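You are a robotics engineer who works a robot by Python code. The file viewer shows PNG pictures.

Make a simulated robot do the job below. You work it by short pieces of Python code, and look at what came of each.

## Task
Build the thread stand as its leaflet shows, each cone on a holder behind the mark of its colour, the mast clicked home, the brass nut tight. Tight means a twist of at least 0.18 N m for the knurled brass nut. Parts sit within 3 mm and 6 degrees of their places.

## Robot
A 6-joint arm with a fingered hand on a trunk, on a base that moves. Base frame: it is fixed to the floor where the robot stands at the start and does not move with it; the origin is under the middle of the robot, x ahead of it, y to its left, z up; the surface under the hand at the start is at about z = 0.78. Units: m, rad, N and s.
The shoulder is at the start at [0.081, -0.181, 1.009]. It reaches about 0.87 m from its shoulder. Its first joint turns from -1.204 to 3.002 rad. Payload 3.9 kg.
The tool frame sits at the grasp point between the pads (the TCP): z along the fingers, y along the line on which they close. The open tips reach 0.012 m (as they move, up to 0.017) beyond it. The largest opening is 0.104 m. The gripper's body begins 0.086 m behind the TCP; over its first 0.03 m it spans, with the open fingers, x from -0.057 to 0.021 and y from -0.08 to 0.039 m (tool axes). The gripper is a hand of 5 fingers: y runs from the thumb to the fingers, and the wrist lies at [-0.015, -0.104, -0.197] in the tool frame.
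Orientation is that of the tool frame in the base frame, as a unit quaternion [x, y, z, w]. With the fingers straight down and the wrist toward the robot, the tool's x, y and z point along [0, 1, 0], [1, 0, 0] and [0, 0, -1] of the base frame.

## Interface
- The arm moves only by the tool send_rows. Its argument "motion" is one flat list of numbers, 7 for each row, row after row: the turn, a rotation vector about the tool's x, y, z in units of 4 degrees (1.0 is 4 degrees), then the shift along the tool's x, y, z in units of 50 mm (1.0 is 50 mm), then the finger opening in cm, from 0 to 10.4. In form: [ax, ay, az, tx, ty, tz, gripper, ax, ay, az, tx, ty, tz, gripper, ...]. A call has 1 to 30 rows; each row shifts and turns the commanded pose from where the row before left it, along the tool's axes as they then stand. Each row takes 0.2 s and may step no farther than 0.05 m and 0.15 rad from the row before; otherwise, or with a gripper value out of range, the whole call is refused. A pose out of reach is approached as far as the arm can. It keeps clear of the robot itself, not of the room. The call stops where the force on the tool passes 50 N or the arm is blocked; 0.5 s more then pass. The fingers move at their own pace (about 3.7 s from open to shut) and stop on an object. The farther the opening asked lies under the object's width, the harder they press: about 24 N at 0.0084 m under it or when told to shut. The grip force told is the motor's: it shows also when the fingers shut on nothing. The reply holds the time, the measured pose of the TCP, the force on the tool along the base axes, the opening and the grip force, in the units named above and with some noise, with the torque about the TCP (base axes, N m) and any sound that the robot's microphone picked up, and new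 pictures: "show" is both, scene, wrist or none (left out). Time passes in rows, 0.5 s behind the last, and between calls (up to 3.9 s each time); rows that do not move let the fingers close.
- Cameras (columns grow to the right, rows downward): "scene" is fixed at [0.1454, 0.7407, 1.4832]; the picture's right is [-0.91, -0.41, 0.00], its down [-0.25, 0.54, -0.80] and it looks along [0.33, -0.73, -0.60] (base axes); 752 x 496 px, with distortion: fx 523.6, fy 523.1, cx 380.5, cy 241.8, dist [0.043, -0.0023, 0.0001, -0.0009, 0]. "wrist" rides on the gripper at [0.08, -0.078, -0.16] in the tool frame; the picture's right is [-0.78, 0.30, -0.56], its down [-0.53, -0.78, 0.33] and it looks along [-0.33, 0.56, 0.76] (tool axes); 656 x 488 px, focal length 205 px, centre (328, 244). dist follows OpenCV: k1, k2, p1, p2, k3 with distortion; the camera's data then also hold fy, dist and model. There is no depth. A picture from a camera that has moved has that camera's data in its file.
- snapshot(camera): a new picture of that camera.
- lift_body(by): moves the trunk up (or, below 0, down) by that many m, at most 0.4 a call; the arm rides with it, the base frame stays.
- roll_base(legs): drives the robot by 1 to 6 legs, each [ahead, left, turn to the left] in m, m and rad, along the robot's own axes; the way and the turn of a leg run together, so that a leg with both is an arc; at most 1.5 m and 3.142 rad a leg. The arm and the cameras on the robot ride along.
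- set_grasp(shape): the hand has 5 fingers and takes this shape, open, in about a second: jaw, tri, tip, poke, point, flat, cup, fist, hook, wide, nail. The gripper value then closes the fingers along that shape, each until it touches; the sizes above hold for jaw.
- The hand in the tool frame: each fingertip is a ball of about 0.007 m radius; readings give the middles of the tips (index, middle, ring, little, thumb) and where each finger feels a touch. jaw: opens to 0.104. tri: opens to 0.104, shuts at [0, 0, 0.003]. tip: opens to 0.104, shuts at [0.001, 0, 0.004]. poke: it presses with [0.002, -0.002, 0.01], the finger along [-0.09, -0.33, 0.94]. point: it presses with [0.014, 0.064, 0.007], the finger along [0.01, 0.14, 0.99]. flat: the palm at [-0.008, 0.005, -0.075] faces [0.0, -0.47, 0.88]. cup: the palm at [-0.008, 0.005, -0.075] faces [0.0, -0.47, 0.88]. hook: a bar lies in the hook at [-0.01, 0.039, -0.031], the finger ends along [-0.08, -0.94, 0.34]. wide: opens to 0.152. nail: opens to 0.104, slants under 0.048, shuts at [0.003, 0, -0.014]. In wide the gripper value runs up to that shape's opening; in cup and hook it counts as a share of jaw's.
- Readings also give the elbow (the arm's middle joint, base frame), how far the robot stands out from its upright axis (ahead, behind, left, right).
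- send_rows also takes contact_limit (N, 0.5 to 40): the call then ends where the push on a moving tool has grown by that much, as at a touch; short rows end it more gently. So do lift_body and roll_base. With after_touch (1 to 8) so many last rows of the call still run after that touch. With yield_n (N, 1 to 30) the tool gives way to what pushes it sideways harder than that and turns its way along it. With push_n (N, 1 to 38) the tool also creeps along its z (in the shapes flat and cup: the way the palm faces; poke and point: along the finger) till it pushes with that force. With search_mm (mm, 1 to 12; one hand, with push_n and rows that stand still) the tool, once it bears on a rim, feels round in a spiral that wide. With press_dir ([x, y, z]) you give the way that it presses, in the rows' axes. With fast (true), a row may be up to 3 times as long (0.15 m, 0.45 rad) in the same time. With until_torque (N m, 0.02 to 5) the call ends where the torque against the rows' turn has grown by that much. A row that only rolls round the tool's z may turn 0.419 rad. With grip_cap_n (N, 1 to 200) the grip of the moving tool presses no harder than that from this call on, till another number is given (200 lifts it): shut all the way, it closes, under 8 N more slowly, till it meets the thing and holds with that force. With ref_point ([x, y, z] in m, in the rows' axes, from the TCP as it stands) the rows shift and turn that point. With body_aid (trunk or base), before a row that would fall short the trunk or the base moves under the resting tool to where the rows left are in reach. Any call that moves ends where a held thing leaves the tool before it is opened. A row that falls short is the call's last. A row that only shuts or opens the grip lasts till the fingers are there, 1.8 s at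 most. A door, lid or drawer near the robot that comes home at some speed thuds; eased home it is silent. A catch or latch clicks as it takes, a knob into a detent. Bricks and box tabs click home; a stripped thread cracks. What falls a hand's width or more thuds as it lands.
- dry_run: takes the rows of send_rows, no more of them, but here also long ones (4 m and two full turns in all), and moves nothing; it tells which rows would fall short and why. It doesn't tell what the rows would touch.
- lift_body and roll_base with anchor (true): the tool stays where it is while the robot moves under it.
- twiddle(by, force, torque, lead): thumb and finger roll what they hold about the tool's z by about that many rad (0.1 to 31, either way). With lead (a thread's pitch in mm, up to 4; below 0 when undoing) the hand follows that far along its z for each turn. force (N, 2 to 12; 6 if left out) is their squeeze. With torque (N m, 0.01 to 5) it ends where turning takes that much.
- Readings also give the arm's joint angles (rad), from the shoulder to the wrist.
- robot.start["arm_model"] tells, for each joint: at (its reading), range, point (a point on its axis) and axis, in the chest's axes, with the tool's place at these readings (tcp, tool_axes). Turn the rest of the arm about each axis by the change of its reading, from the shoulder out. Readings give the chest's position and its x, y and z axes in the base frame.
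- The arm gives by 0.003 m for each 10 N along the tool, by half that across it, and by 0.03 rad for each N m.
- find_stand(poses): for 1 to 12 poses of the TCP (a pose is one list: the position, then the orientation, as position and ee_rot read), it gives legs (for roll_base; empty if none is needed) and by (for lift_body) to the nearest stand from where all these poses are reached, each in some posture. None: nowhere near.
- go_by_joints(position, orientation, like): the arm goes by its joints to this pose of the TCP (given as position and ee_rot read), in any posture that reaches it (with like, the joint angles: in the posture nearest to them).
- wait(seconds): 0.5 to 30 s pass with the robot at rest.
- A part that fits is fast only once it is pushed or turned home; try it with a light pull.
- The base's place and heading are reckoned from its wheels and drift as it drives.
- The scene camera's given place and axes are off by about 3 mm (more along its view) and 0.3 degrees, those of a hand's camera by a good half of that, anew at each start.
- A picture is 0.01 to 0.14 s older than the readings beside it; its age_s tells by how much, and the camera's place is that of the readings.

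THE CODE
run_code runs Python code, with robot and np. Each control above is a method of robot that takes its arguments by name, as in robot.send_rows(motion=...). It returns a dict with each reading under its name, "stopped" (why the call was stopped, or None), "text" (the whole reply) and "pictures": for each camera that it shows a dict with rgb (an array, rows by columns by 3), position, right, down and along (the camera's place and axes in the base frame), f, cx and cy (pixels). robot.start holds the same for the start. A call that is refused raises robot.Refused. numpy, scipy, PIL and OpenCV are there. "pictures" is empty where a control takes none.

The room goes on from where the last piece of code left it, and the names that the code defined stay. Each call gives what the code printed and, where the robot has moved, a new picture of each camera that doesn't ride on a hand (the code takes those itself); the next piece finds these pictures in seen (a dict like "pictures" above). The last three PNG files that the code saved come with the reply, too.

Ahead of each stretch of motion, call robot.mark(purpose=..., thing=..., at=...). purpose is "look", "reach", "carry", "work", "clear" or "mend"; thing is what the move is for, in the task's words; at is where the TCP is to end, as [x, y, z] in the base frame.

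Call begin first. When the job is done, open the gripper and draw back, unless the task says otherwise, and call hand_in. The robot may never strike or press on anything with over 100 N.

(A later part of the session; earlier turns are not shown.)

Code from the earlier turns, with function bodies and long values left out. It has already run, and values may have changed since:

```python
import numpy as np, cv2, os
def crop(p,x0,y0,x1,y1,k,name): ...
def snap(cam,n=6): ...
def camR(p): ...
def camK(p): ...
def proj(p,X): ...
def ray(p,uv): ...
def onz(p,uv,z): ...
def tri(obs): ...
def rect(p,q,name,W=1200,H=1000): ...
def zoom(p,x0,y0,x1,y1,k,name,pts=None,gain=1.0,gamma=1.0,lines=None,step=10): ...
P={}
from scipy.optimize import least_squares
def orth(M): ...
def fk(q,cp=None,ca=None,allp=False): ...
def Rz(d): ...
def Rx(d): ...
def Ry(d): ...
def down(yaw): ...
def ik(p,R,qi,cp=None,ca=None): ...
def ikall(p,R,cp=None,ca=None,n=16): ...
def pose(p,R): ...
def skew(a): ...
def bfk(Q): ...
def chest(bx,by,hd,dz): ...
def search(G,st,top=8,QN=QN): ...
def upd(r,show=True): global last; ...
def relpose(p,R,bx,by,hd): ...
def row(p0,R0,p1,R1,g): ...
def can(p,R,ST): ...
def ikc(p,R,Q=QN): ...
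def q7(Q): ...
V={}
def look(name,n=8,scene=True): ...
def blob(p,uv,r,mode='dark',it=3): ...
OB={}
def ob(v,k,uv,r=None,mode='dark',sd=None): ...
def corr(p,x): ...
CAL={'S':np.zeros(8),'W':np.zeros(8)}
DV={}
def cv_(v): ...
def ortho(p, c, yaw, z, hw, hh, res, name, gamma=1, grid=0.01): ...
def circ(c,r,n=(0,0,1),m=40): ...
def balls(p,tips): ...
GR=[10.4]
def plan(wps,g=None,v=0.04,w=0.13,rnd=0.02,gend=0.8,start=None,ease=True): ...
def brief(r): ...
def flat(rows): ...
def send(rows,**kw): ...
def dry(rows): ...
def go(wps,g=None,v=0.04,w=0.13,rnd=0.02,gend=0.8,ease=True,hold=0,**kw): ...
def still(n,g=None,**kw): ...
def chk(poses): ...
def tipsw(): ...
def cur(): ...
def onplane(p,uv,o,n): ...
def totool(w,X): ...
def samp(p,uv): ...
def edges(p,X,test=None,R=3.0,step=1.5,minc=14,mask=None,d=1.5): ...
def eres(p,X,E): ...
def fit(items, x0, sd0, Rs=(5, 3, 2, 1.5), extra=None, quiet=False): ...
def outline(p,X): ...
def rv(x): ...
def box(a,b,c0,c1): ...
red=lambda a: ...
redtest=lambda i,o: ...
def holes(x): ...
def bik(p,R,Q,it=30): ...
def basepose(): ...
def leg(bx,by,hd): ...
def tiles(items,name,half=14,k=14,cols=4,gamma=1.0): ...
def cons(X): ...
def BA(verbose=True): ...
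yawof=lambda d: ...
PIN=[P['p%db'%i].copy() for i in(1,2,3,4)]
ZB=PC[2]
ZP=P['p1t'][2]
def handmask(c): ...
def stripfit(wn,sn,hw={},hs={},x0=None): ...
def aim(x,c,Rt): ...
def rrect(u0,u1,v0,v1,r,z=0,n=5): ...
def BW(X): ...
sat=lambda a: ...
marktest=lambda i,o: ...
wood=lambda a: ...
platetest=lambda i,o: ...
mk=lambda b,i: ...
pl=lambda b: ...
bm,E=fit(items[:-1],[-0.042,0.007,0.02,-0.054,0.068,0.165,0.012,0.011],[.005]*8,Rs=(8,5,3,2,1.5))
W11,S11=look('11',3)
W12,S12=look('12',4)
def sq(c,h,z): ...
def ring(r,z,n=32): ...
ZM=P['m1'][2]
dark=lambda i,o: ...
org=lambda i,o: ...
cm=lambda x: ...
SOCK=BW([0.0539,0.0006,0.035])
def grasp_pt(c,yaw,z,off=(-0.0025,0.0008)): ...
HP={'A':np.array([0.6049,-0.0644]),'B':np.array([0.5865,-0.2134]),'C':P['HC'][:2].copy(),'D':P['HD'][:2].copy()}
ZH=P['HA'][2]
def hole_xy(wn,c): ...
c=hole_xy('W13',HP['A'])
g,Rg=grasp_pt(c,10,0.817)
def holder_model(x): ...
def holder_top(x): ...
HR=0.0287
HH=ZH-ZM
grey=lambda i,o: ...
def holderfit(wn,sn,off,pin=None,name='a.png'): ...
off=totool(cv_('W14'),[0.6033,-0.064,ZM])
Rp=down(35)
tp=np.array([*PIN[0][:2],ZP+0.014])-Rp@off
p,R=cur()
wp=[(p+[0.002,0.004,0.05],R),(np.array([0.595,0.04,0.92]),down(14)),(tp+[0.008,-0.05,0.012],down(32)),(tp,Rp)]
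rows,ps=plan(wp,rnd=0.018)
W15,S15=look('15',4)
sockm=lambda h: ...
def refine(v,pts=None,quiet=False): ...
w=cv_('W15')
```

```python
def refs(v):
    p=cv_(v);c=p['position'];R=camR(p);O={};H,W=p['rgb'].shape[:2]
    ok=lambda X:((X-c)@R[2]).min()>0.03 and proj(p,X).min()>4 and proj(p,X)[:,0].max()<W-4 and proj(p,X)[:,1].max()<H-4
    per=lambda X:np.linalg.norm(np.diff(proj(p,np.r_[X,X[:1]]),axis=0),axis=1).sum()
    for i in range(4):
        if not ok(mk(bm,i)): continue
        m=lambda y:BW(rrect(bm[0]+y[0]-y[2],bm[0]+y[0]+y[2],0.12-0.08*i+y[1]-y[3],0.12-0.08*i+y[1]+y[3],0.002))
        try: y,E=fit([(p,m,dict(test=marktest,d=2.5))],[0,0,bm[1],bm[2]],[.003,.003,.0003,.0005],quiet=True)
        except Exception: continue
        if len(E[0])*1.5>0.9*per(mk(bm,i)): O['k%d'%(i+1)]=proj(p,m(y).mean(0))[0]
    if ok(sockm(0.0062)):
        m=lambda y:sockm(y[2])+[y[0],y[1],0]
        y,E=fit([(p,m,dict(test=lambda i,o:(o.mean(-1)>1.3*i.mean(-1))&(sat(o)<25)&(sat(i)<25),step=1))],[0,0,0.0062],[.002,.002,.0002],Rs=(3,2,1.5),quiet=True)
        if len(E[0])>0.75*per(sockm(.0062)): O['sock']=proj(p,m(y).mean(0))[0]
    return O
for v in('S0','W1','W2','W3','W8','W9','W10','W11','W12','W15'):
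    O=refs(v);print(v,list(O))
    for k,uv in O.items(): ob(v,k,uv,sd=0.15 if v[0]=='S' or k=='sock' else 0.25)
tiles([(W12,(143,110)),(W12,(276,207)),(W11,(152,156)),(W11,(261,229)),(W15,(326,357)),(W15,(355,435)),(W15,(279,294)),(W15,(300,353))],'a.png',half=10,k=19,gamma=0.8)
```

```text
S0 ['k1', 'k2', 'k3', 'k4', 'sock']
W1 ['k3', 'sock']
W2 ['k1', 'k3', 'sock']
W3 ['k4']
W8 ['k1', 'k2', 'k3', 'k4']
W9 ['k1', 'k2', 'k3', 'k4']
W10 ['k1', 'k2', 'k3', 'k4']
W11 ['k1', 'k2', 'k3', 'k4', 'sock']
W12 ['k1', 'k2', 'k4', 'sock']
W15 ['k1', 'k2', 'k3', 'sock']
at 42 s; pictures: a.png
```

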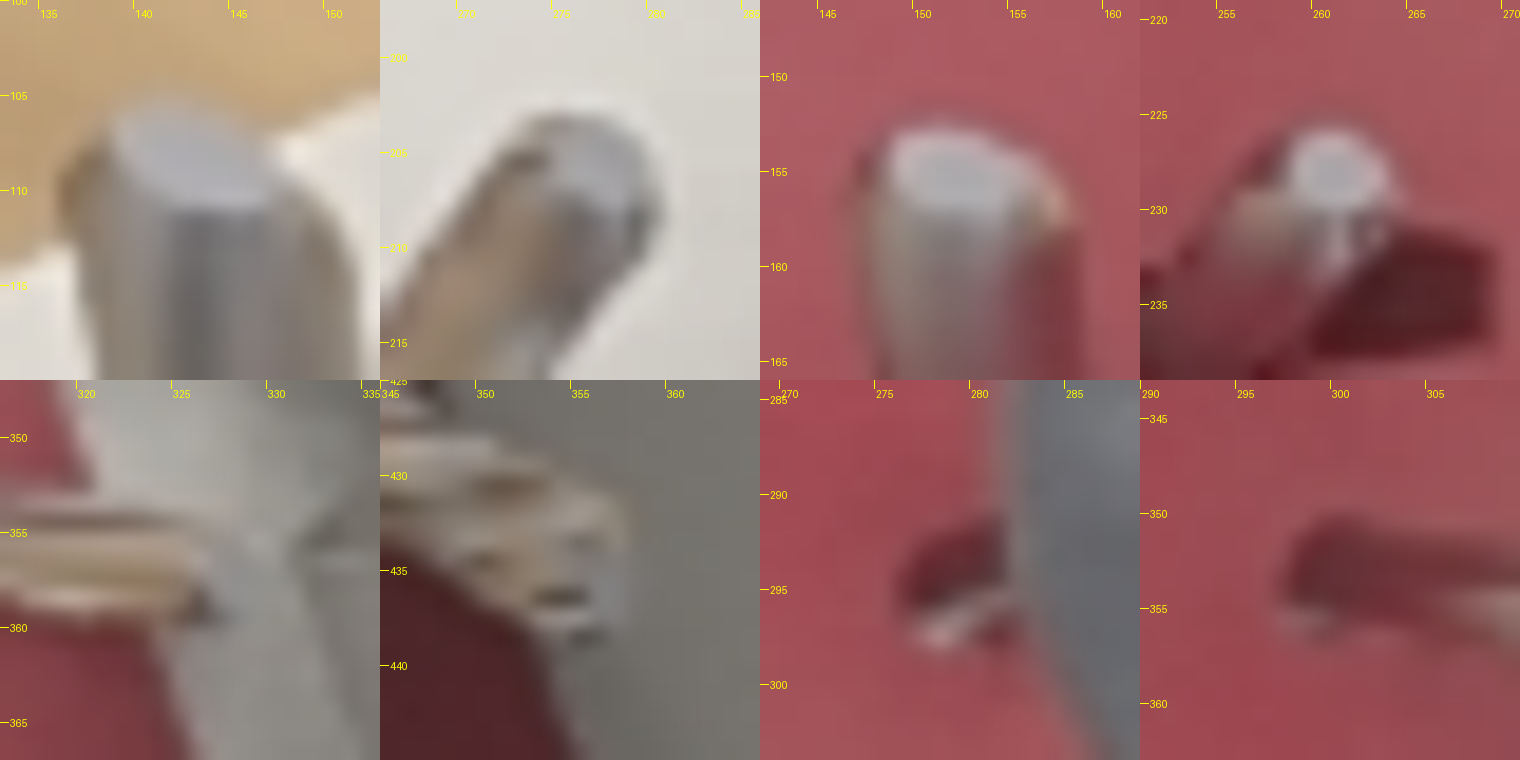

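```python
for v,k,uv in[('W12','p1t',(143.2,108.3)),('W12','p2t',(277.4,205.7)),('W11','p1t',(152,155)),('W11','p2t',(261.3,228)),('W15','p2t',(328.1,357.5)),('W15','p3t',(356.8,435.6))]: ob(v,k,uv,sd=0.25 if v!='W15' else 0.4)
_cons=cons
def cons(X):
    r=list(_cons(X));d=X['p1b']-X['p4b'];d=d/np.linalg.norm(d);r.extend((X['p3t']-X['p3b']-X['p1t']+X['p1b'])/1e-4)
    o=[X['k%d'%i]-X['p%db'%i] for i in(1,2,3,4)]
    for a in o[1:]: r.extend((a-o[0])/[1e-4,4e-4,1e-4])
    r.append((o[0][2]-0.0001)/3e-4);r.append(np.mean(o,0)@d/5e-4);r.append((X['sock']-(X['p1b']+X['p4b'])/2)@d/1e-4)
    return np.array(r)
import inspect
def BA(verbose=True):
    ks=sorted({k for v,k in OB if sum(1 for vv,kk in OB if kk==k)>=2});vs=sorted({v for v,k in OB});ws=[v for v in vs if v[0]=='W']
    X0=np.array([tri([(cv_(v),OB[(v,kk)][0]) for v,kk in OB if kk==k])[0] for k in ks])
    byv={v:[k for k in ks if (v,k) in OB] for v in vs}
    sS=np.array([.003,.003,.005,.005,.005,.005,.5,.001]);sW=np.array([.0017,.0017,.0028,.003,.003,.003,.3,.0005]);sV=np.array([.0007]*3+[.002]*3)
    def f(x,det=False):
        r=[x[:8]/sS,x[8:16]/sW];X=x[16+6*len(ws):].reshape(-1,3);D={};r.append(cons(dict(zip(ks,X))))
        for v in vs:
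            q=corr(V[v],x[:8] if v[0]=='S' else x[8:16])
            if v[0]=='W':
                d=x[16+6*ws.index(v):][:6];q=corr(q,np.r_[d,0,0]);r.append(d/sV)
            e=proj(q,X[[ks.index(k) for k in byv[v]]])-np.array([OB[(v,k)][0] for k in byv[v]])
            for k,ee in zip(byv[v],e): D[(v,k)]=ee
            r.append((e/np.array([OB[(v,k)][1] for k in byv[v]])[:,None]).ravel())
        return D if det else np.concatenate(r)
    r=least_squares(f,np.r_[CAL['S'],CAL['W'],np.zeros(6*len(ws)),X0.ravel()],x_scale='jac',max_nfev=10)
    x=r.x;CAL['S']=x[:8];CAL['W']=x[8:16]
    for i,v in enumerate(ws): DV[v]=x[16+6*i:][:6]
    X=x[16+6*len(ws):].reshape(-1,3)
    for k,a in zip(ks,X): P[k]=a
    print('cost',r.cost,len(r.fun)-len(x),'S',CAL['S'],'W',CAL['W'])
    print('big',{k:np.round(e,1) for k,e in f(x,True).items() if np.abs(e).max()>2*OB[k][1]})
    for k,a in zip(ks,X):
        if verbose is True or k in verbose: print(k,a)
BA(['p1b','p4b','p1t','sock','k1','k4','HA','HB','m1'])
PY=yawof(P['p1b']-P['p4b']);PIN=[P['p%db'%i].copy() for i in(1,2,3,4)];PC=np.mean(PIN,0);ZB=PC[2];ZP=P['p1t'][2];SOCK=P['sock'].copy();ZM=P['m1'][2];ZH=P['HA'][2]
print(PY,[(P[k]-PC)@Rz(PY) for k in('k1','k2','k3','k4','sock')],ZH-ZM)
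bm[0]=((P['k2']-PC)@Rz(PY))[0]
def refine(v,pts=None):
    DV.pop(v,None);p=cv_(v);O=[(P[k],uv) for k,uv in refs(v).items()]+(pts or [])
    if not O: print('no refs');return
    X=np.array([o[0] for o in O]);U=np.array([o[1] for o in O])
    f=lambda d:np.r_[((proj(corr(p,np.r_[d,0,0]),X)-U)/0.25).ravel(),d/([.0007]*3+[.002]*3)]
    r=least_squares(f,np.zeros(6),x_scale=0.001);DV[v]=r.x
    print(v,'refs',len(O),'left %.2f'%np.abs(r.fun[:-6]*.25).max(),'fix',r.x)
def truetool(v):
    a=corr(V[v],CAL['W']);b=cv_(v);dR=camR(b).T@camR(a);return b['position']+dR@(a['tcp']-a['position']),dR@a['R']
for v in DV: print(v,np.round((truetool(v)[0]-V[v]['tcp'])*1e3,1) if 'tcp' in V[v] else '',end=' ')
HH=ZH-ZM
x=holderfit('W15','S15',off,PIN[0])
```

```text
cost 120.54335893035145 291 S [-0.0023  0.0012  0.0003  0.0013 -0.001  -0.0044 -0.0691 -0.0006] W [ 0.0009  0.0008 -0.0005 -0.0022 -0.0009 -0.0019  0.0564  0.    ]
big {('S0', 'k1'): array([-0.6, -0.6]), ('S0', 'k2'): array([0.3, 0.2]), ('W10', 'k2'): array([0.6, 0.2]), ('W12', 'k2'): array([-0.6, -0.4]), ('W15', 'k2'): array([-0.1, -0.6]), ('W15', 'k3'): array([0.4, 0.6])}
HA [ 0.6038 -0.0645  0.8279]
HB [ 0.5851 -0.2132  0.8279]
k1 [0.4901 0.4045 0.7947]
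k4 [0.4592 0.1668 0.7949]
m1 [0.3709 0.0048 0.7848]
p1b [0.5349 0.399  0.7949]
p1t [0.535 0.399 0.865]
p4b [0.5041 0.161  0.795 ]
sock [0.5736 0.2731 0.8295]
-7.386389163346956 [array([-0.0452,  0.1197, -0.0002]), array([-0.0452,  0.0397, -0.0001]), array([-0.0452, -0.0402, -0.0001]), array([-0.0453, -0.12  , -0.0001]), array([0.0545, 0.0001, 0.0346])] 0.04309737954486348
W0  W1  W2  W3 [-0.9 -0.6  0.4] W4 [ 0.5 -0.6 -0.1] W5 [ 0.1 -1.  -1.6] W7 [-0.9 -0.9 -0.2] W8 [-0.5  1.   0.5] W9 [-0.5  0.8  0.7] W10 [1.2 0.7 0.5] W11 [ 0.3 -0.8 -0.1] W12 [ 0.2  0.5 -0.1] W15 [-0.4 -0.3  0.2]   edges [(29, 0.25), (36, 0.21)]
holder bottom [0.5329 0.3959 0.8788] tilt [-1.1508 -0.8709] in tool [-0.0006 -0.0007  0.0317]
  bottom-pin [-2.1 -3.1 13.8] top-pin [-2.7 -2.2]
at 42 s; pictures: a.png
```

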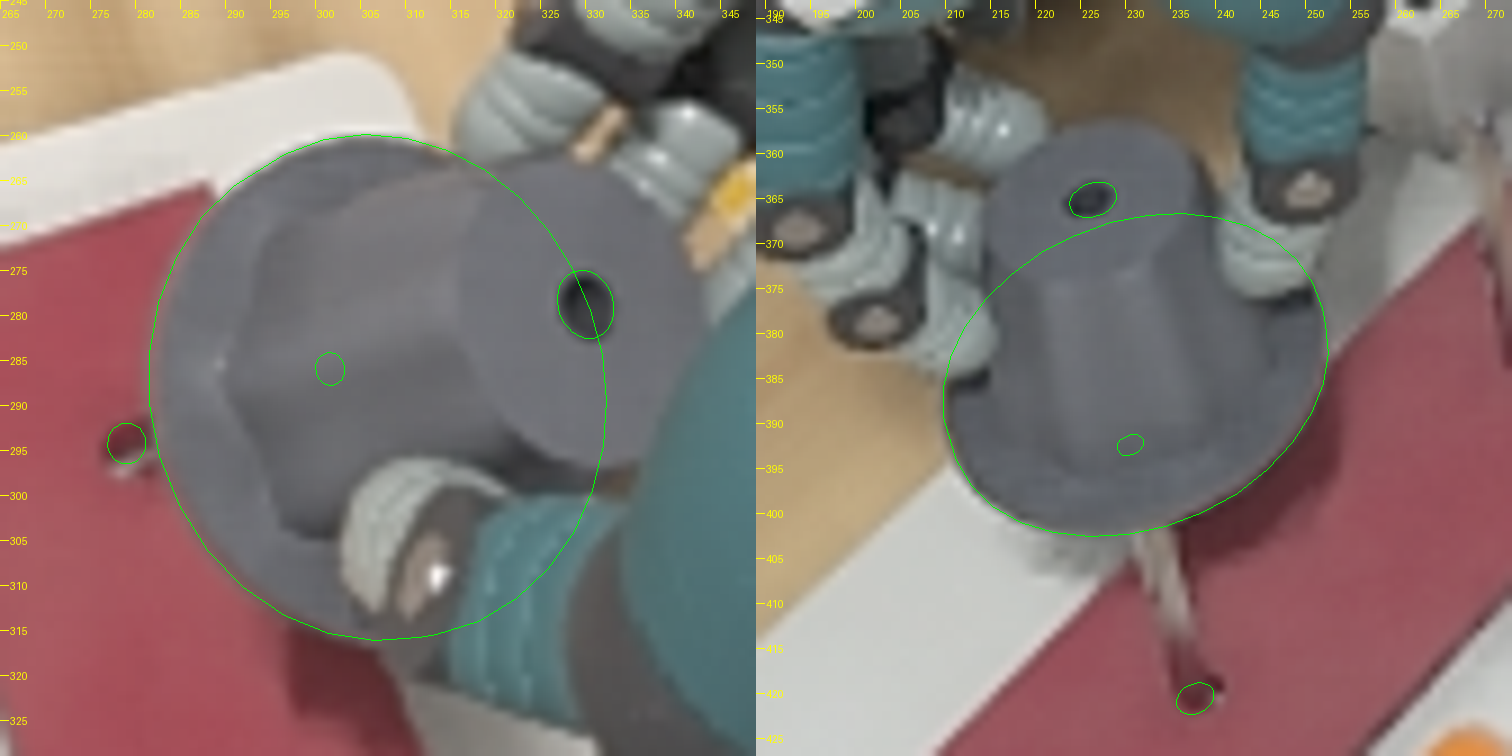

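```python
def move_obj(c,tilt,target):
    p,R=cur();dR=rv([-tilt[0],-tilt[1],0]);return np.array(target)+dR@(p-c),dR@R
c=np.array([PIN[0][0]-0.0015,PIN[0][1]-0.0034,ZP+0.0127])
pt_,Rt=move_obj(c,0.8*x[3:5],[*PIN[0][:2],ZP+0.003])
go([(pt_,Rt)],v=0.006,w=0.02,ease=False)
off=np.array([-0.0015,0,0.033])
W16,S16=look('16',4);refine('W16');x=holderfit('W16','S16',off,PIN[0])
```

```text
time_s: 42.7 | position: [0.5338, 0.4015, 0.8995] | force: [0.5, 0.2, 0.4] | moment: [0.01, -0.03, 0.0] | finger_gap: 0.0281 | finger_force: 9.9 | fingertips: [[0.0067, 0.0216, 0.0048], [-0.0113, 0.022, 0.0042], [-0.0272, 0.0156, -0.0006], [-0.0422, 0.0177, -0.0122], [0.0, -0.0235, 0.0032]] | touch: [[0.0058, 0.0169, 0.005], [-0.0079, 0.0179, 0.005], -, -, [0.0006, -0.0182, 0.0038]] | joint angles: [0.67, -0.122, 0.0, 0.986, -0.134, -1.019, 0.087] | joints allow a turn about the tool's z of: [1.047, -0.873]
   yaw 35.13 z [-0.016   0.0083 -0.9998] stopped None
W16 refs 4 left 0.49 fix [ 0.0003 -0.0004 -0.0002 -0.0009 -0.0003 -0.0008]
  edges [(31, 0.12), (33, 0.11)]
holder bottom [0.5331 0.3995 0.8684] tilt [-0.0574  0.8412] in tool [-0.0018 -0.0015  0.0311]
  bottom-pin [-1.8  0.4  3.3] top-pin [-1.2  0.5]
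at 43 s; pictures: scene, a.png
```

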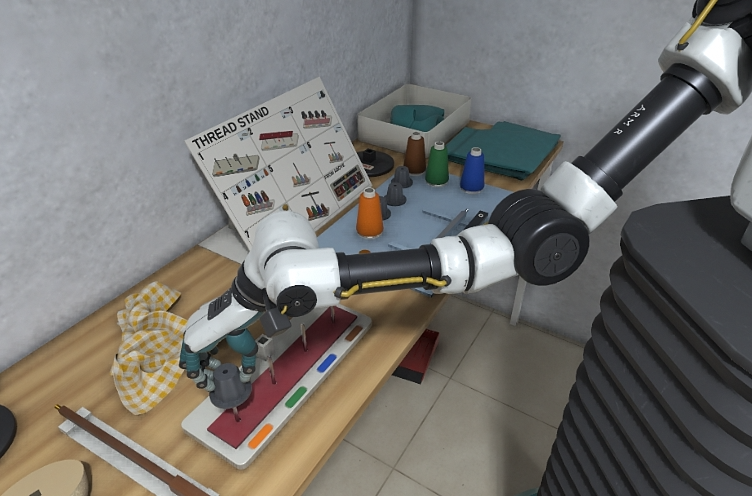

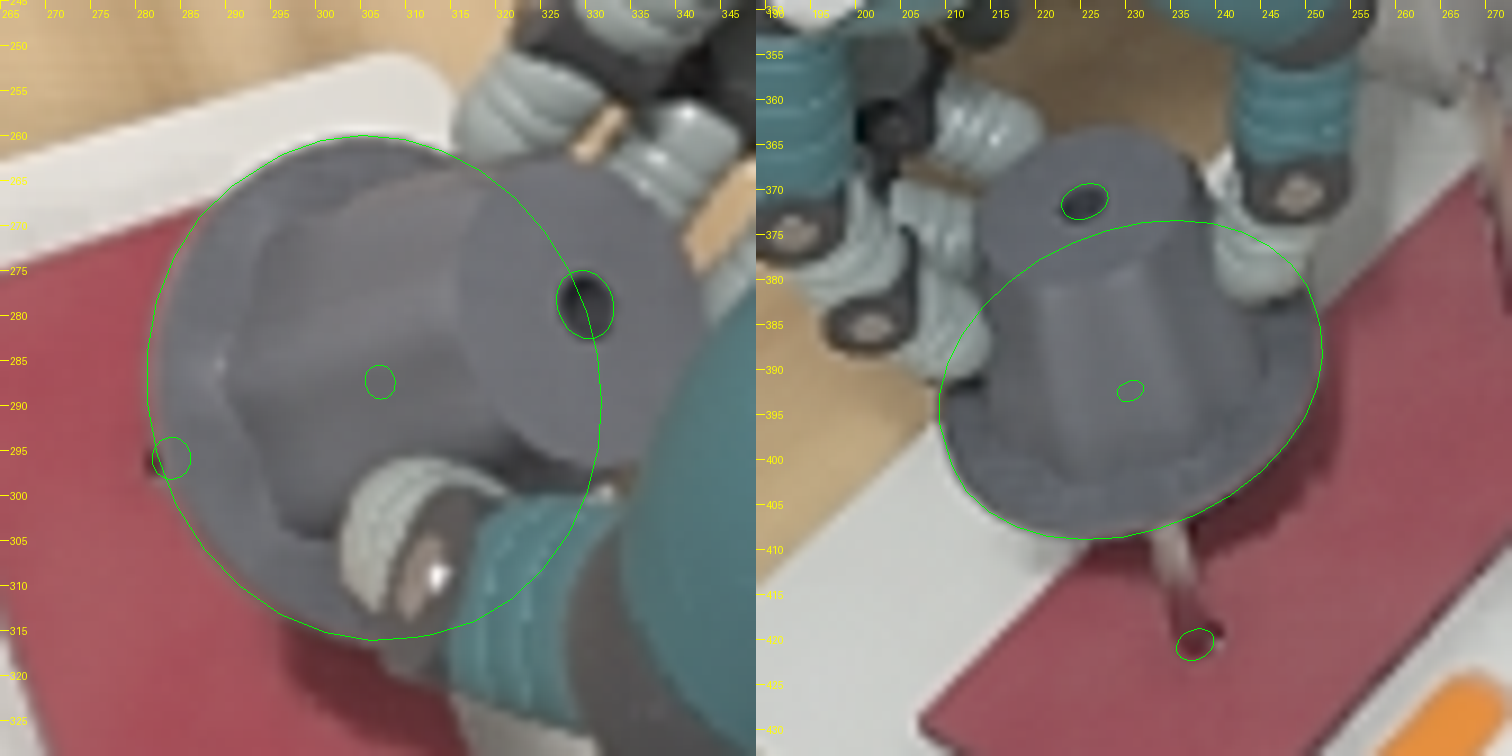

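```python
def steps(ds,g=None,R=None):
    R=cur()[1] if R is None else R
    return [[0,0,0]+list(R.T@np.array(d)*1e-3/0.05)+[GR[0] if g is None else g] for d in ds]
r=send(steps([(1.2,-0.2,-0.3)]+[(0,0,-1.5)]*5+[(0,0,-3)]*3),contact_limit=3)
```

```text
time_s: 44.9 | position: [0.535, 0.4025, 0.8844] | force: [0.4, -1.6, 0.9] | moment: [-0.02, 0.03, -0.01] | finger_gap: 0.0281 | finger_force: 10.6 | fingertips: [[0.0061, 0.0221, 0.0054], [-0.0113, 0.022, 0.0042], [-0.0272, 0.0156, -0.0006], [-0.0422, 0.0177, -0.0122], [0.0, -0.0235, 0.0032]] | touch: [[0.0061, 0.0171, 0.0049], [-0.008, 0.0183, 0.0054], -, -, [0.0016, -0.0192, 0.0035]] | joint angles: [0.679, -0.119, 0.0, 0.915, -0.136, -0.958, 0.096] | joints allow a turn about the tool's z of: [0.873, -0.873]
   yaw 35.13 z [-0.016   0.0083 -0.9998] stopped None
at 45 s; pictures: scene
```

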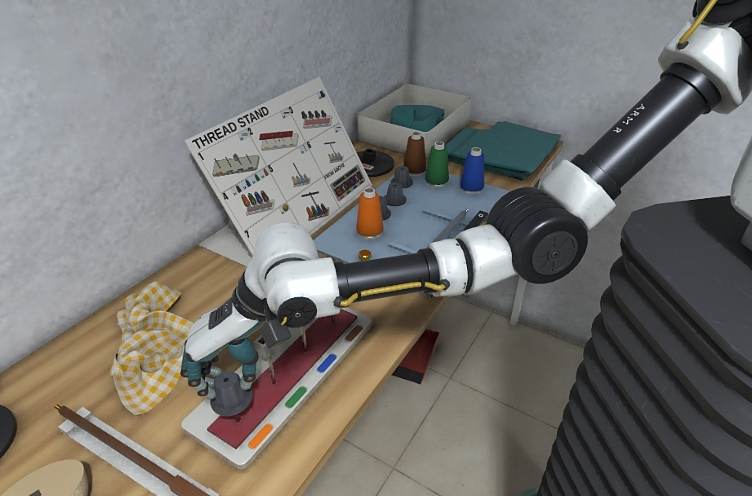

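```python
rows=steps([(0,-0.8,-5)]+[(0,-0.1,-5)]*9+[(0,0,-2)]*3);print(dry(rows))
r=send(rows,contact_limit=4)
W17,S17=look('17',4);refine('W17');x=holderfit('W17','S17',off,PIN[0])
```

```text
every row is in reach
time_s: 48.1 | position: [0.5365, 0.4006, 0.8325] | force: [-0.5, -0.3, 0.3] | moment: [0.02, 0.01, 0.02] | finger_gap: 0.0275 | finger_force: 9.8 | fingertips: [[0.0068, 0.0209, 0.0037], [-0.0113, 0.022, 0.0042], [-0.0272, 0.0156, -0.0006], [-0.0422, 0.0177, -0.0122], [0.0006, -0.0237, 0.0028]] | touch: [[0.0064, 0.0171, 0.0053], [-0.0068, 0.0172, 0.0052], -, -, [0.0014, -0.0192, 0.0045]] | joint angles: [0.719, -0.105, 0.0, 0.67, -0.143, -0.752, 0.126] | joints allow a turn about the tool's z of: [0.698, -0.524] | stopped in row 13: the force on the tool changed by as much as was asked; the commanded pose now lies on the row's line, as far along as the tool got
   yaw 35.13 z [-0.016   0.0083 -0.9998] stopped stopped in row 13: the force on the tool changed by as much as was asked; the commanded pose now lies on the row's line, as far along as the tool got
W17 refs 2 left 0.07 fix [-0.0004  0.0004 -0.0005 -0.0012 -0.0006  0.0004]
  edges [(28, 0.13), (33, 0.37)]
holder bottom [0.5349 0.3992 0.8019] tilt [-0.0166  5.014 ] in tool [-0.0007 -0.0019  0.0306]
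  bottom-pin [ -0.    0.1 -63.1] top-pin [3.7 0.2]
at 48 s; pictures: scene, a.png
```

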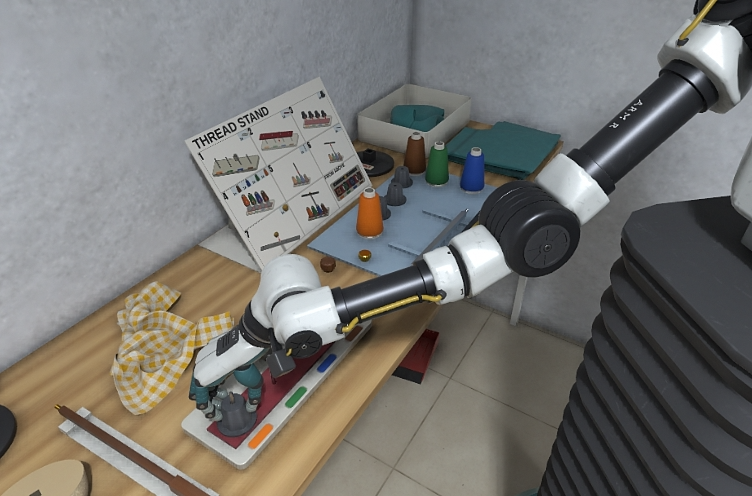

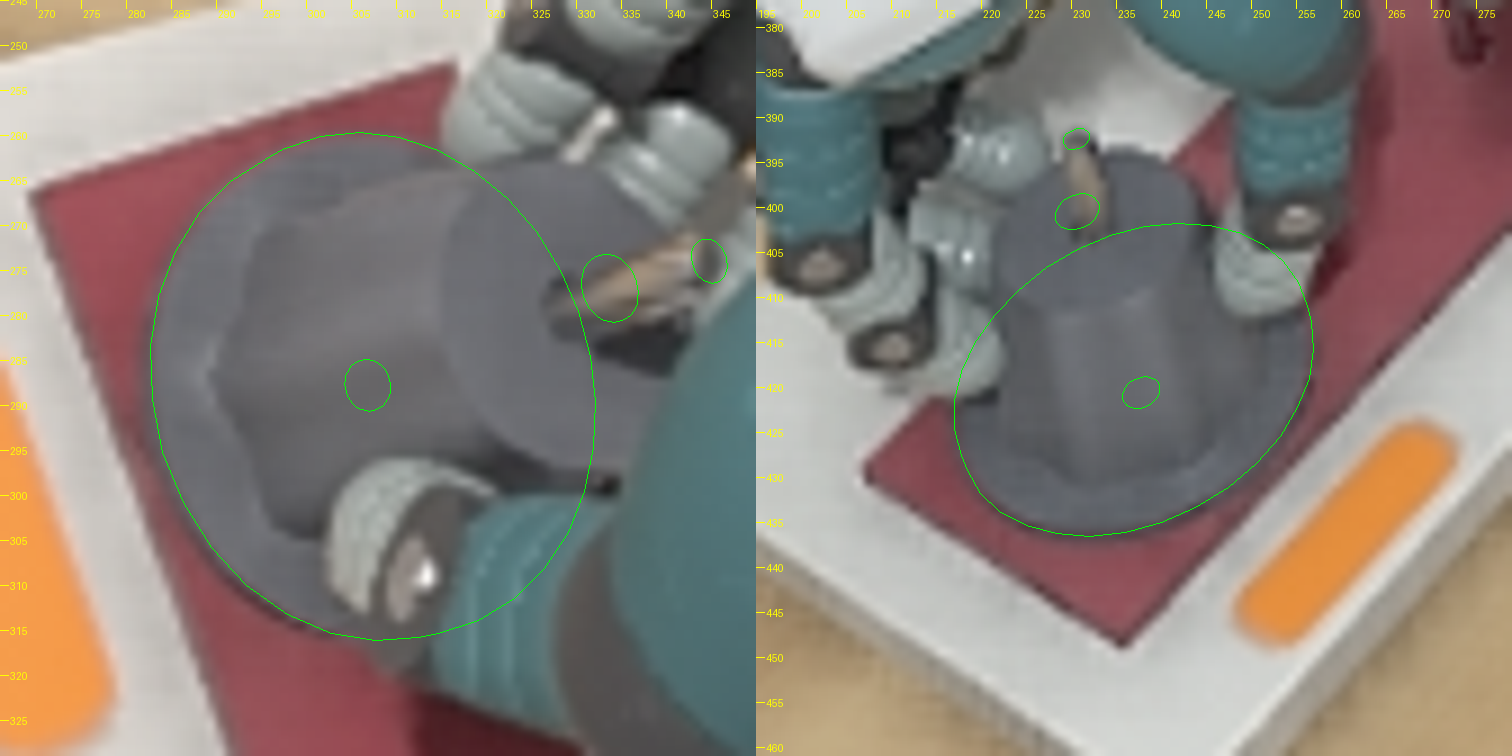

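```python
print('in tool',(np.array([*PIN[0][:2],ZB+0.004])-truetool('W17')[0])@truetool('W17')[1])
HP={k:P['H'+k][:2].copy() for k in'ABCD'}
robot.mark(purpose='clear',thing='first holder',at=[0.536,0.40,0.90])
still(1,4.9)
g,Rg=grasp_pt(HP['B'],-3,0.817)
p,R=cur()
wp=[(p+[0,0,0.075],R),((0.56,0.1,0.93),down(12)),((0.583,-0.14,0.935),down(0)),(g+[0,0,0.105],Rg),g+[0,0,0.035]]
rows,ps=plan(wp,4.9,rnd=0.013);print(len(rows),chk(ps),dry(rows))
print(np.round([q[0] for q in ps],3))
```

```text
in tool [-0.0012 -0.0009  0.0334]
time_s: 49.3 | position: [0.5369, 0.4001, 0.8321] | force: [-0.5, -0.8, 0.4] | mean force: [-0.59, 0.04, 0.41] | moment: [0.04, 0.0, 0.02] | finger_gap: 0.0484 | finger_force: 0.1 | fingertips: [[0.0065, 0.032, 0.0034], [-0.0115, 0.032, 0.0036], [-0.0266, 0.033, 0.0002], [-0.0429, 0.0341, -0.0119], [0.0002, -0.0325, 0.0033]] | joint angles: [0.719, -0.105, 0.0, 0.67, -0.143, -0.752, 0.126] | joints allow a turn about the tool's z of: [0.698, -0.524]
   yaw 35.13 z [-0.016   0.0083 -0.9998] stopped None
21 ([0.066, 0.083, 0.099, 0.113, 0.122, 0.125, 0.125, 0.123, 0.118, 0.112, 0.103, 0.093, 0.081, 0.067, 0.053, 0.038, 0.027, 0.028, 0.046, 0.05, 0.051], array([-0.16,  0.98,  1.16,  0.76, -0.6 ,  0.51])) every row is in reach
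[[ 0.537  0.4    0.847]
 [ 0.537  0.4    0.879]
 [ 0.538  0.387  0.907]
 [ 0.541  0.348  0.911]
 [ 0.544  0.309  0.914]
 [ 0.547  0.269  0.917]
 [ 0.55   0.229  0.92 ]
 [ 0.553  0.19   0.923]
 [ 0.556  0.15   0.926]
 [ 0.559  0.11   0.929]
 [ 0.563  0.07   0.931]
 [ 0.567  0.031  0.931]
 [ 0.57  -0.009  0.932]
 [ 0.574 -0.049  0.933]
 [ 0.578 -0.089  0.934]
 [ 0.582 -0.128  0.934]
 [ 0.584 -0.168  0.93 ]
 [ 0.584 -0.204  0.92 ]
 [ 0.584 -0.211  0.886]
 [ 0.584 -0.211  0.861]
 [ 0.584 -0.211  0.852]]
at 49 s; pictures: scene
```

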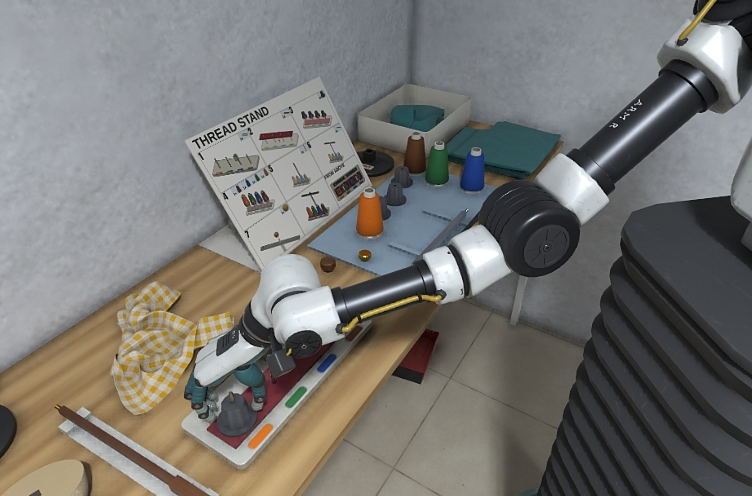

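```python
YB=-14
g,Rg=grasp_pt(HP['B'],YB,0.817,(-0.002,0.0003))
p,R=cur()
wp=[(p+[0,0,0.075],R),((0.56,0.1,0.93),down(8)),((0.583,-0.14,0.935),down(-10)),(g+[0,0,0.105],Rg),g+[0,0,0.035]]
rows,ps=plan(wp,4.9,rnd=0.013);print(len(rows),chk(ps))
robot.mark(purpose='reach',thing='second holder',at=[float(v) for v in g])
go(wp,4.9,rnd=0.013)
W18=look('18',4,False);w=cv_('W18')
c=hole_xy('W18',HP['B'])
zoom(w,230,170,430,370,4,'a.png',lines=[circ([*c,ZH],0.0145),circ([*c,ZM],0.0287)],gamma=0.75)
assert np.linalg.norm(c-HP['B'])<0.003
g,Rg=grasp_pt(c,YB,0.817,(-0.002,0.0003))
r=go([(g+[0,0,0.015],Rg),g],v=0.012,rnd=0.004)
still(2,2.0,grip_cap_n=10);ZG=cur()[0][2]-ZM
W19=look('19',4,False);w=cv_('W19')
zoom(w,260,200,400,340,5,'b.png',gamma=0.75)
```

```text
21 ([0.066, 0.083, 0.099, 0.113, 0.121, 0.124, 0.125, 0.123, 0.119, 0.113, 0.105, 0.095, 0.084, 0.072, 0.059, 0.046, 0.037, 0.036, 0.054, 0.059, 0.06], array([-0.13,  0.94,  1.16,  0.55, -0.69,  0.81]))
time_s: 54.5 | position: [0.5843, -0.2116, 0.8483] | force: [-0.3, -0.6, -0.5] | moment: [-0.01, 0.0, 0.0] | finger_gap: 0.0485 | finger_force: 0.0 | fingertips: [[0.0062, 0.0311, 0.0043], [-0.0115, 0.032, 0.0036], [-0.0266, 0.033, 0.0002], [-0.0429, 0.0341, -0.0119], [0.0002, -0.0325, 0.0033]] | joint angles: [-0.164, 0.949, 0.0, 1.192, 0.531, -0.679, 0.846] | joints allow a turn about the tool's z of: [1.396, -0.349]
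   yaw -13.65 z [ 0.0035  0.0053 -1.    ] stopped None
hole seen at [ 0.5844 -0.2128  0.8279] expected [ 0.5851 -0.2132]
time_s: 55.8 | position: [0.5857, -0.2098, 0.8177] | force: [-0.8, -1.2, 0.1] | moment: [-0.03, -0.01, 0.02] | finger_gap: 0.0485 | finger_force: 0.1 | fingertips: [[0.0062, 0.0311, 0.0043], [-0.0115, 0.032, 0.0036], [-0.0266, 0.033, 0.0002], [-0.0429, 0.0341, -0.0119], [0.0002, -0.0325, 0.0033]] | joint angles: [-0.058, 0.855, 0.0, 1.065, 0.478, -0.653, 0.756] | joints allow a turn about the tool's z of: [1.222, -0.349]
   yaw -14.13 z [ 0.0012 -0.0016 -1.    ] stopped None
time_s: 57.1 | position: [0.5842, -0.2092, 0.8178] | force: [-0.4, 0.9, -0.6] | mean force: [0.09, -0.18, -0.13] | moment: [0.0, -0.02, -0.03] | finger_gap: 0.0273 | finger_force: 9.5 | fingertips: [[0.0063, 0.0213, 0.0049], [-0.0123, 0.0225, 0.0035], [-0.0265, 0.0149, -0.0001], [-0.0419, 0.0171, -0.0126], [-0.0002, -0.0233, 0.0032]] | touch: [[0.0027, 0.0175, 0.0046], [-0.0092, 0.018, 0.0051], -, -, [-0.0008, -0.0182, 0.0039]] | joint angles: [-0.061, 0.855, 0.0, 1.068, 0.476, -0.653, 0.761] | joints allow a turn about the tool's z of: [1.222, -0.349]
   yaw -14.22 z [ 0.0012 -0.0016 -1.    ] stopped None
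at 57 s; pictures: scene, a.png, b.png
```

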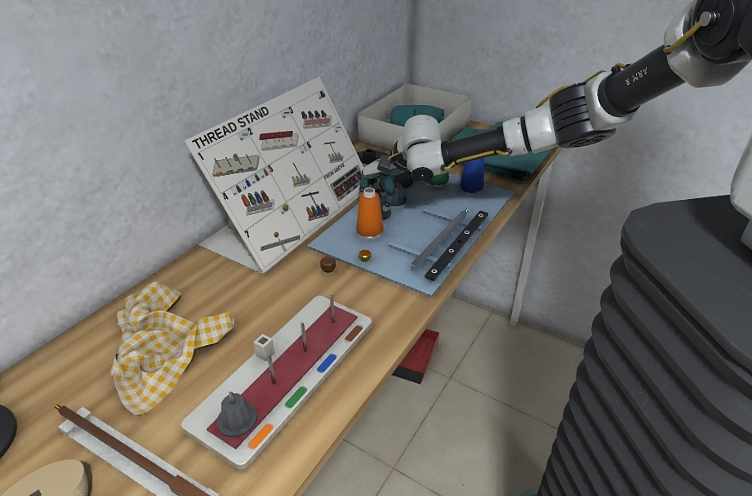

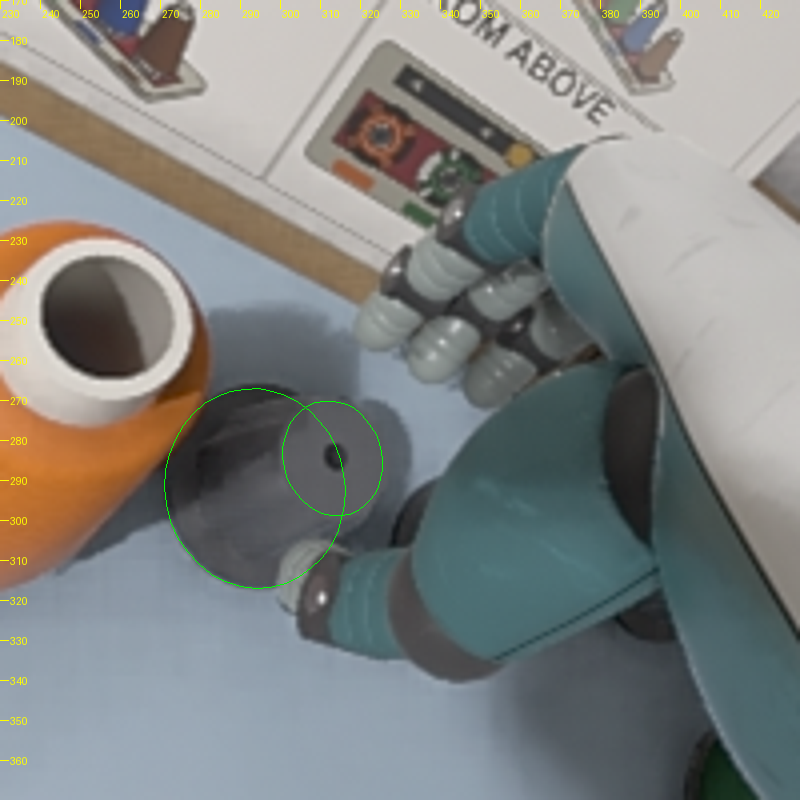

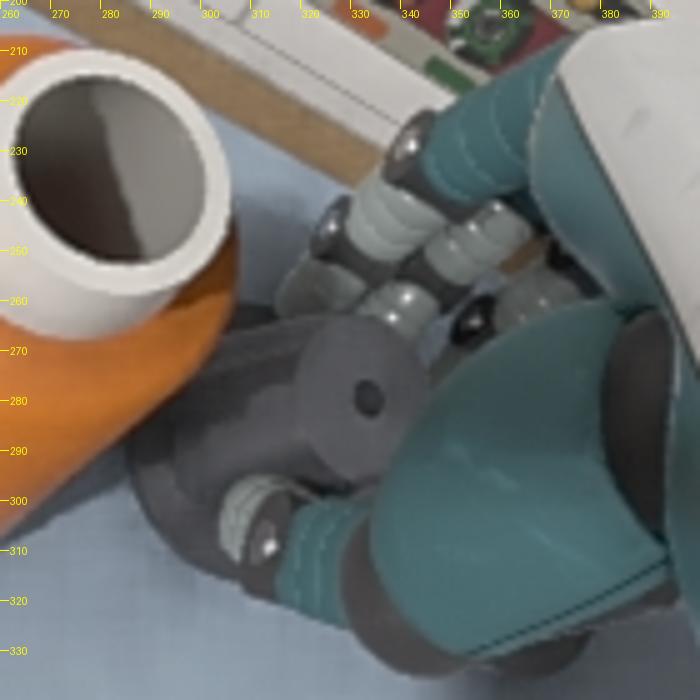

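```python
def inhand(wn,ZG):
    w=cv_(wn);tc,R=truetool(wn);uv=blob(w,proj(w,tc+R@[-0.002,0,ZG-HH])[0],7,it=5)
    X=onplane(w,uv,tc+R[:,2]*(ZG-HH),R[:,2]);o=(X-tc)@R;o[2]=ZG;print('in hand',o,uv);return o
def holderfit(wn,sn,off,pin=None,name='a.png',sz=0.00015):
    w=cv_(wn);sc=cv_(sn);tc,R=truetool(wn);x0=np.r_[tc+R@off,0,0]
    tp=tc+np.array(w['last']['fingertips'])@R.T
    def fm(p,r):
        uv=proj(p,np.r_[tp,tp-0.015*R[:,2]]);return lambda c:np.linalg.norm(uv-c,axis=1).min()>r
    uw=blob(w,proj(w,holder_top(x0))[0],6.5,it=5);us=blob(sc,proj(sc,holder_top(x0))[0],4.5,it=5);fw=fm(w,12)
    ex=lambda x:np.r_[(proj(w,holder_top(x))[0]-uw)/0.12,(proj(sc,holder_top(x))[0]-us)/0.12]
    x,E=fit([(w,holder_model,dict(test=grey,mask=lambda c:fw(c) and c[0]<322,step=3)),(sc,holder_model,dict(test=grey,mask=fm(sc,7),step=2))],x0,[.004,.004,sz]+[.05]*2,extra=ex)
    print('holder bottom',x[:3],'tilt',np.degrees(x[3:5]),'in tool',(x[:3]-tc)@R)
    if pin is not None: print('  bottom-pin',np.round((x[:3]-[*pin[:2],ZP])*1e3,1),'top-pin',np.round((holder_top(x)[:2]-pin[:2])*1e3,1),'| top by wrist',np.round((onz(w,uw,x0[2]+HH)-pin)[:2]*1e3,1),'by scene',np.round((onz(sc,us,x0[2]+HH)-pin)[:2]*1e3,1))
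    L=[circ(holder_top(x),0.0034)]+([circ([*pin[:2],ZB+0.004],0.003),circ([*pin[:2],ZP],0.002)] if pin is not None else [])
    tiles([(p,proj(p,x[:3])[0],L+[outline(p,holder_model(x))]) for p in(w,sc)],name,half=42,k=7,gamma=0.75)
    return x
off=inhand('W19',ZG-0.0007)
Rp=down(25);tp=np.array([*PIN[1][:2],ZP+0.011])-Rp@off
p,R=cur()
wp=[(p+[0.001,0.0,0.09],Rz(-4)@R),((0.586,-0.195,0.945),down(-20)),((0.58,-0.06,0.945),down(-8)),(tp+[0.004,-0.04,0.012],down(22)),(tp,Rp)]
rows,ps=plan(wp,rnd=0.012);print(len(rows),chk(ps),dry(rows));print(np.round([q[0] for q in ps[:9]],3))
robot.mark(purpose='carry',thing='second holder',at=[float(tp[0]),float(tp[1]),0.832])
go(wp,rnd=0.012)
W20,S20=look('20',4);refine('W20');x=holderfit('W20','S20',off,PIN[1])
```

```text
in hand [-0.0053  0.0023  0.0323] [333.7265 279.8723]
19 ([0.061, 0.062, 0.051, 0.029, 0.032, 0.046, 0.06, 0.072, 0.083, 0.094, 0.103, 0.111, 0.117, 0.121, 0.123, 0.124, 0.123, 0.12, 0.119], array([ 0.48, -0.07,  1.32, -0.19, -1.16,  0.21])) every row is in reach
[[ 0.584 -0.209  0.832]
 [ 0.585 -0.209  0.863]
 [ 0.585 -0.208  0.902]
 [ 0.586 -0.196  0.936]
 [ 0.585 -0.164  0.945]
 [ 0.583 -0.125  0.945]
 [ 0.581 -0.087  0.945]
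 [ 0.578 -0.049  0.944]
 [ 0.572 -0.011  0.941]]
time_s: 61.3 | position: [0.5225, 0.3231, 0.9079] | force: [0.5, 0.0, -0.4] | moment: [0.01, -0.02, -0.01] | finger_gap: 0.0265 | finger_force: 10.1 | fingertips: [[0.0063, 0.0197, 0.005], [-0.0113, 0.0221, 0.0036], [-0.0265, 0.0149, -0.0001], [-0.0419, 0.0171, -0.0126], [-0.0002, -0.0233, 0.0032]] | touch: [[0.0039, 0.0159, 0.0057], [-0.0094, 0.0165, 0.0047], -, -, [-0.0012, -0.0186, 0.0039]] | joint angles: [0.48, -0.065, 0.0, 1.321, -0.19, -1.169, 0.215] | joints allow a turn about the tool's z of: [1.571, -1.571]
   yaw 24.81 z [-0.0061  0.0015 -1.    ] stopped None
W20 refs 4 left 0.26 fix [-0.0003  0.0007  0.0004 -0.0006 -0.0006 -0.0008]
  edges [(27, 0.13), (26, 0.11)]
holder bottom [0.5242 0.3192 0.8769] tilt [-1.1432  0.6558] in tool [-0.0041  0.0006  0.0302]
  bottom-pin [-0.5 -0.5 11.9] top-pin [0.  0.4] | top by wrist [ 1.4 -0.2] by scene [ 1.5 -1.1]
at 61 s; pictures: scene, a.png
```

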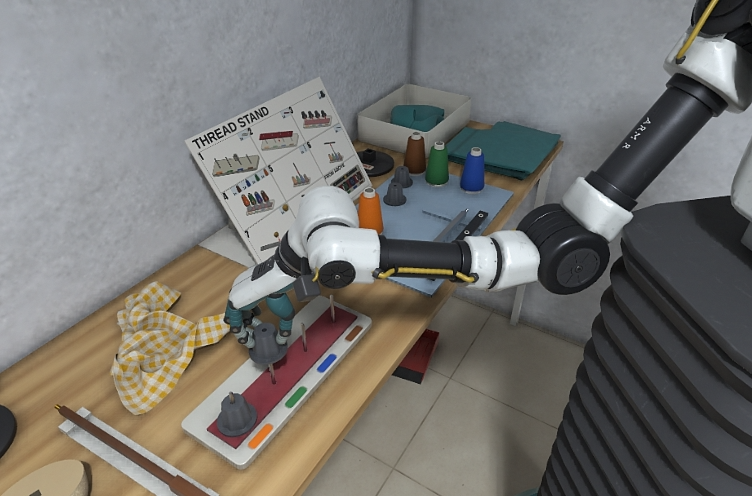

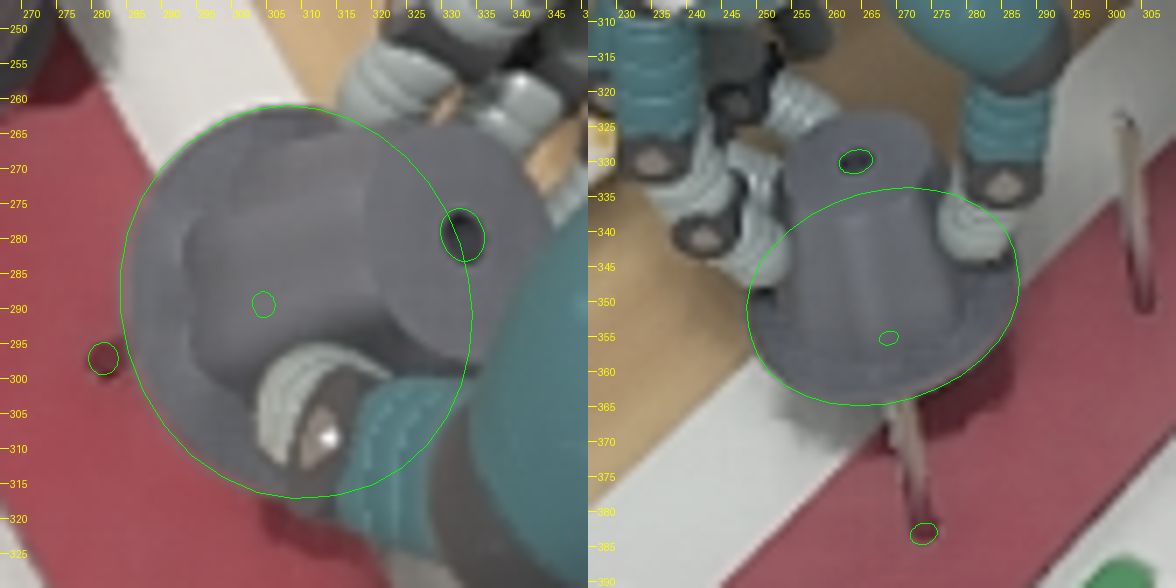

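```python
def put_on(dx,dy,h,zend):
    n=max(1,int(np.ceil((h-2)/4.5)));ds=[(dx/n,dy/n,-(h-2)/n)]*n+[(0,0,-1.6)]*4+[(0,0,-3)]
    rem=(cur()[0][2]-zend)*1e3+sum(d[2] for d in ds)-4;k=int(np.ceil(rem/5));ds+=[(0,0,-rem/k)]*k+[(0,0,-2)]*3
    rows=steps(ds);t=dry(rows);assert 'every row' in t,t
    return send(rows,contact_limit=3.5)
r=put_on(-0.2,0.9,10.8,ZB+0.004+0.0315)
W21,S21=look('21',4);refine('W21')
def seat(wn,sn,i,name='a.png'):
    x=np.r_[PIN[i][:2],ZB+0.004,0,0]
    tiles([(p,proj(p,x[:3])[0],[outline(p,holder_model(x)),circ(holder_top(x),0.0145)]) for p in(cv_(wn),cv_(sn))],name,half=42,k=7,gamma=0.75)
seat('W21','S21',1)
```

```text
time_s: 66.0 | position: [0.5227, 0.3246, 0.8311] | force: [1.8, -1.1, 1.5] | moment: [0.01, 0.03, 0.04] | finger_gap: 0.0273 | finger_force: 9.6 | fingertips: [[0.0063, 0.0197, 0.005], [-0.0115, 0.0221, 0.0039], [-0.0265, 0.0149, -0.0001], [-0.0419, 0.0171, -0.0126], [0.001, -0.0235, 0.0032]] | touch: [[0.0039, 0.0157, 0.0043], [-0.0107, 0.0172, 0.0036], -, -, [-0.0009, -0.0171, 0.0038]] | joint angles: [0.469, -0.059, 0.0, 1.073, -0.215, -0.916, 0.272] | joints allow a turn about the tool's z of: [1.047, -1.222]
   yaw 24.81 z [-0.0044  0.0005 -1.    ] stopped None
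W21 refs 3 left 0.19 fix [-0.0001  0.0005  0.0009  0.0001 -0.     -0.0008]
at 66 s; pictures: scene, a.png
```

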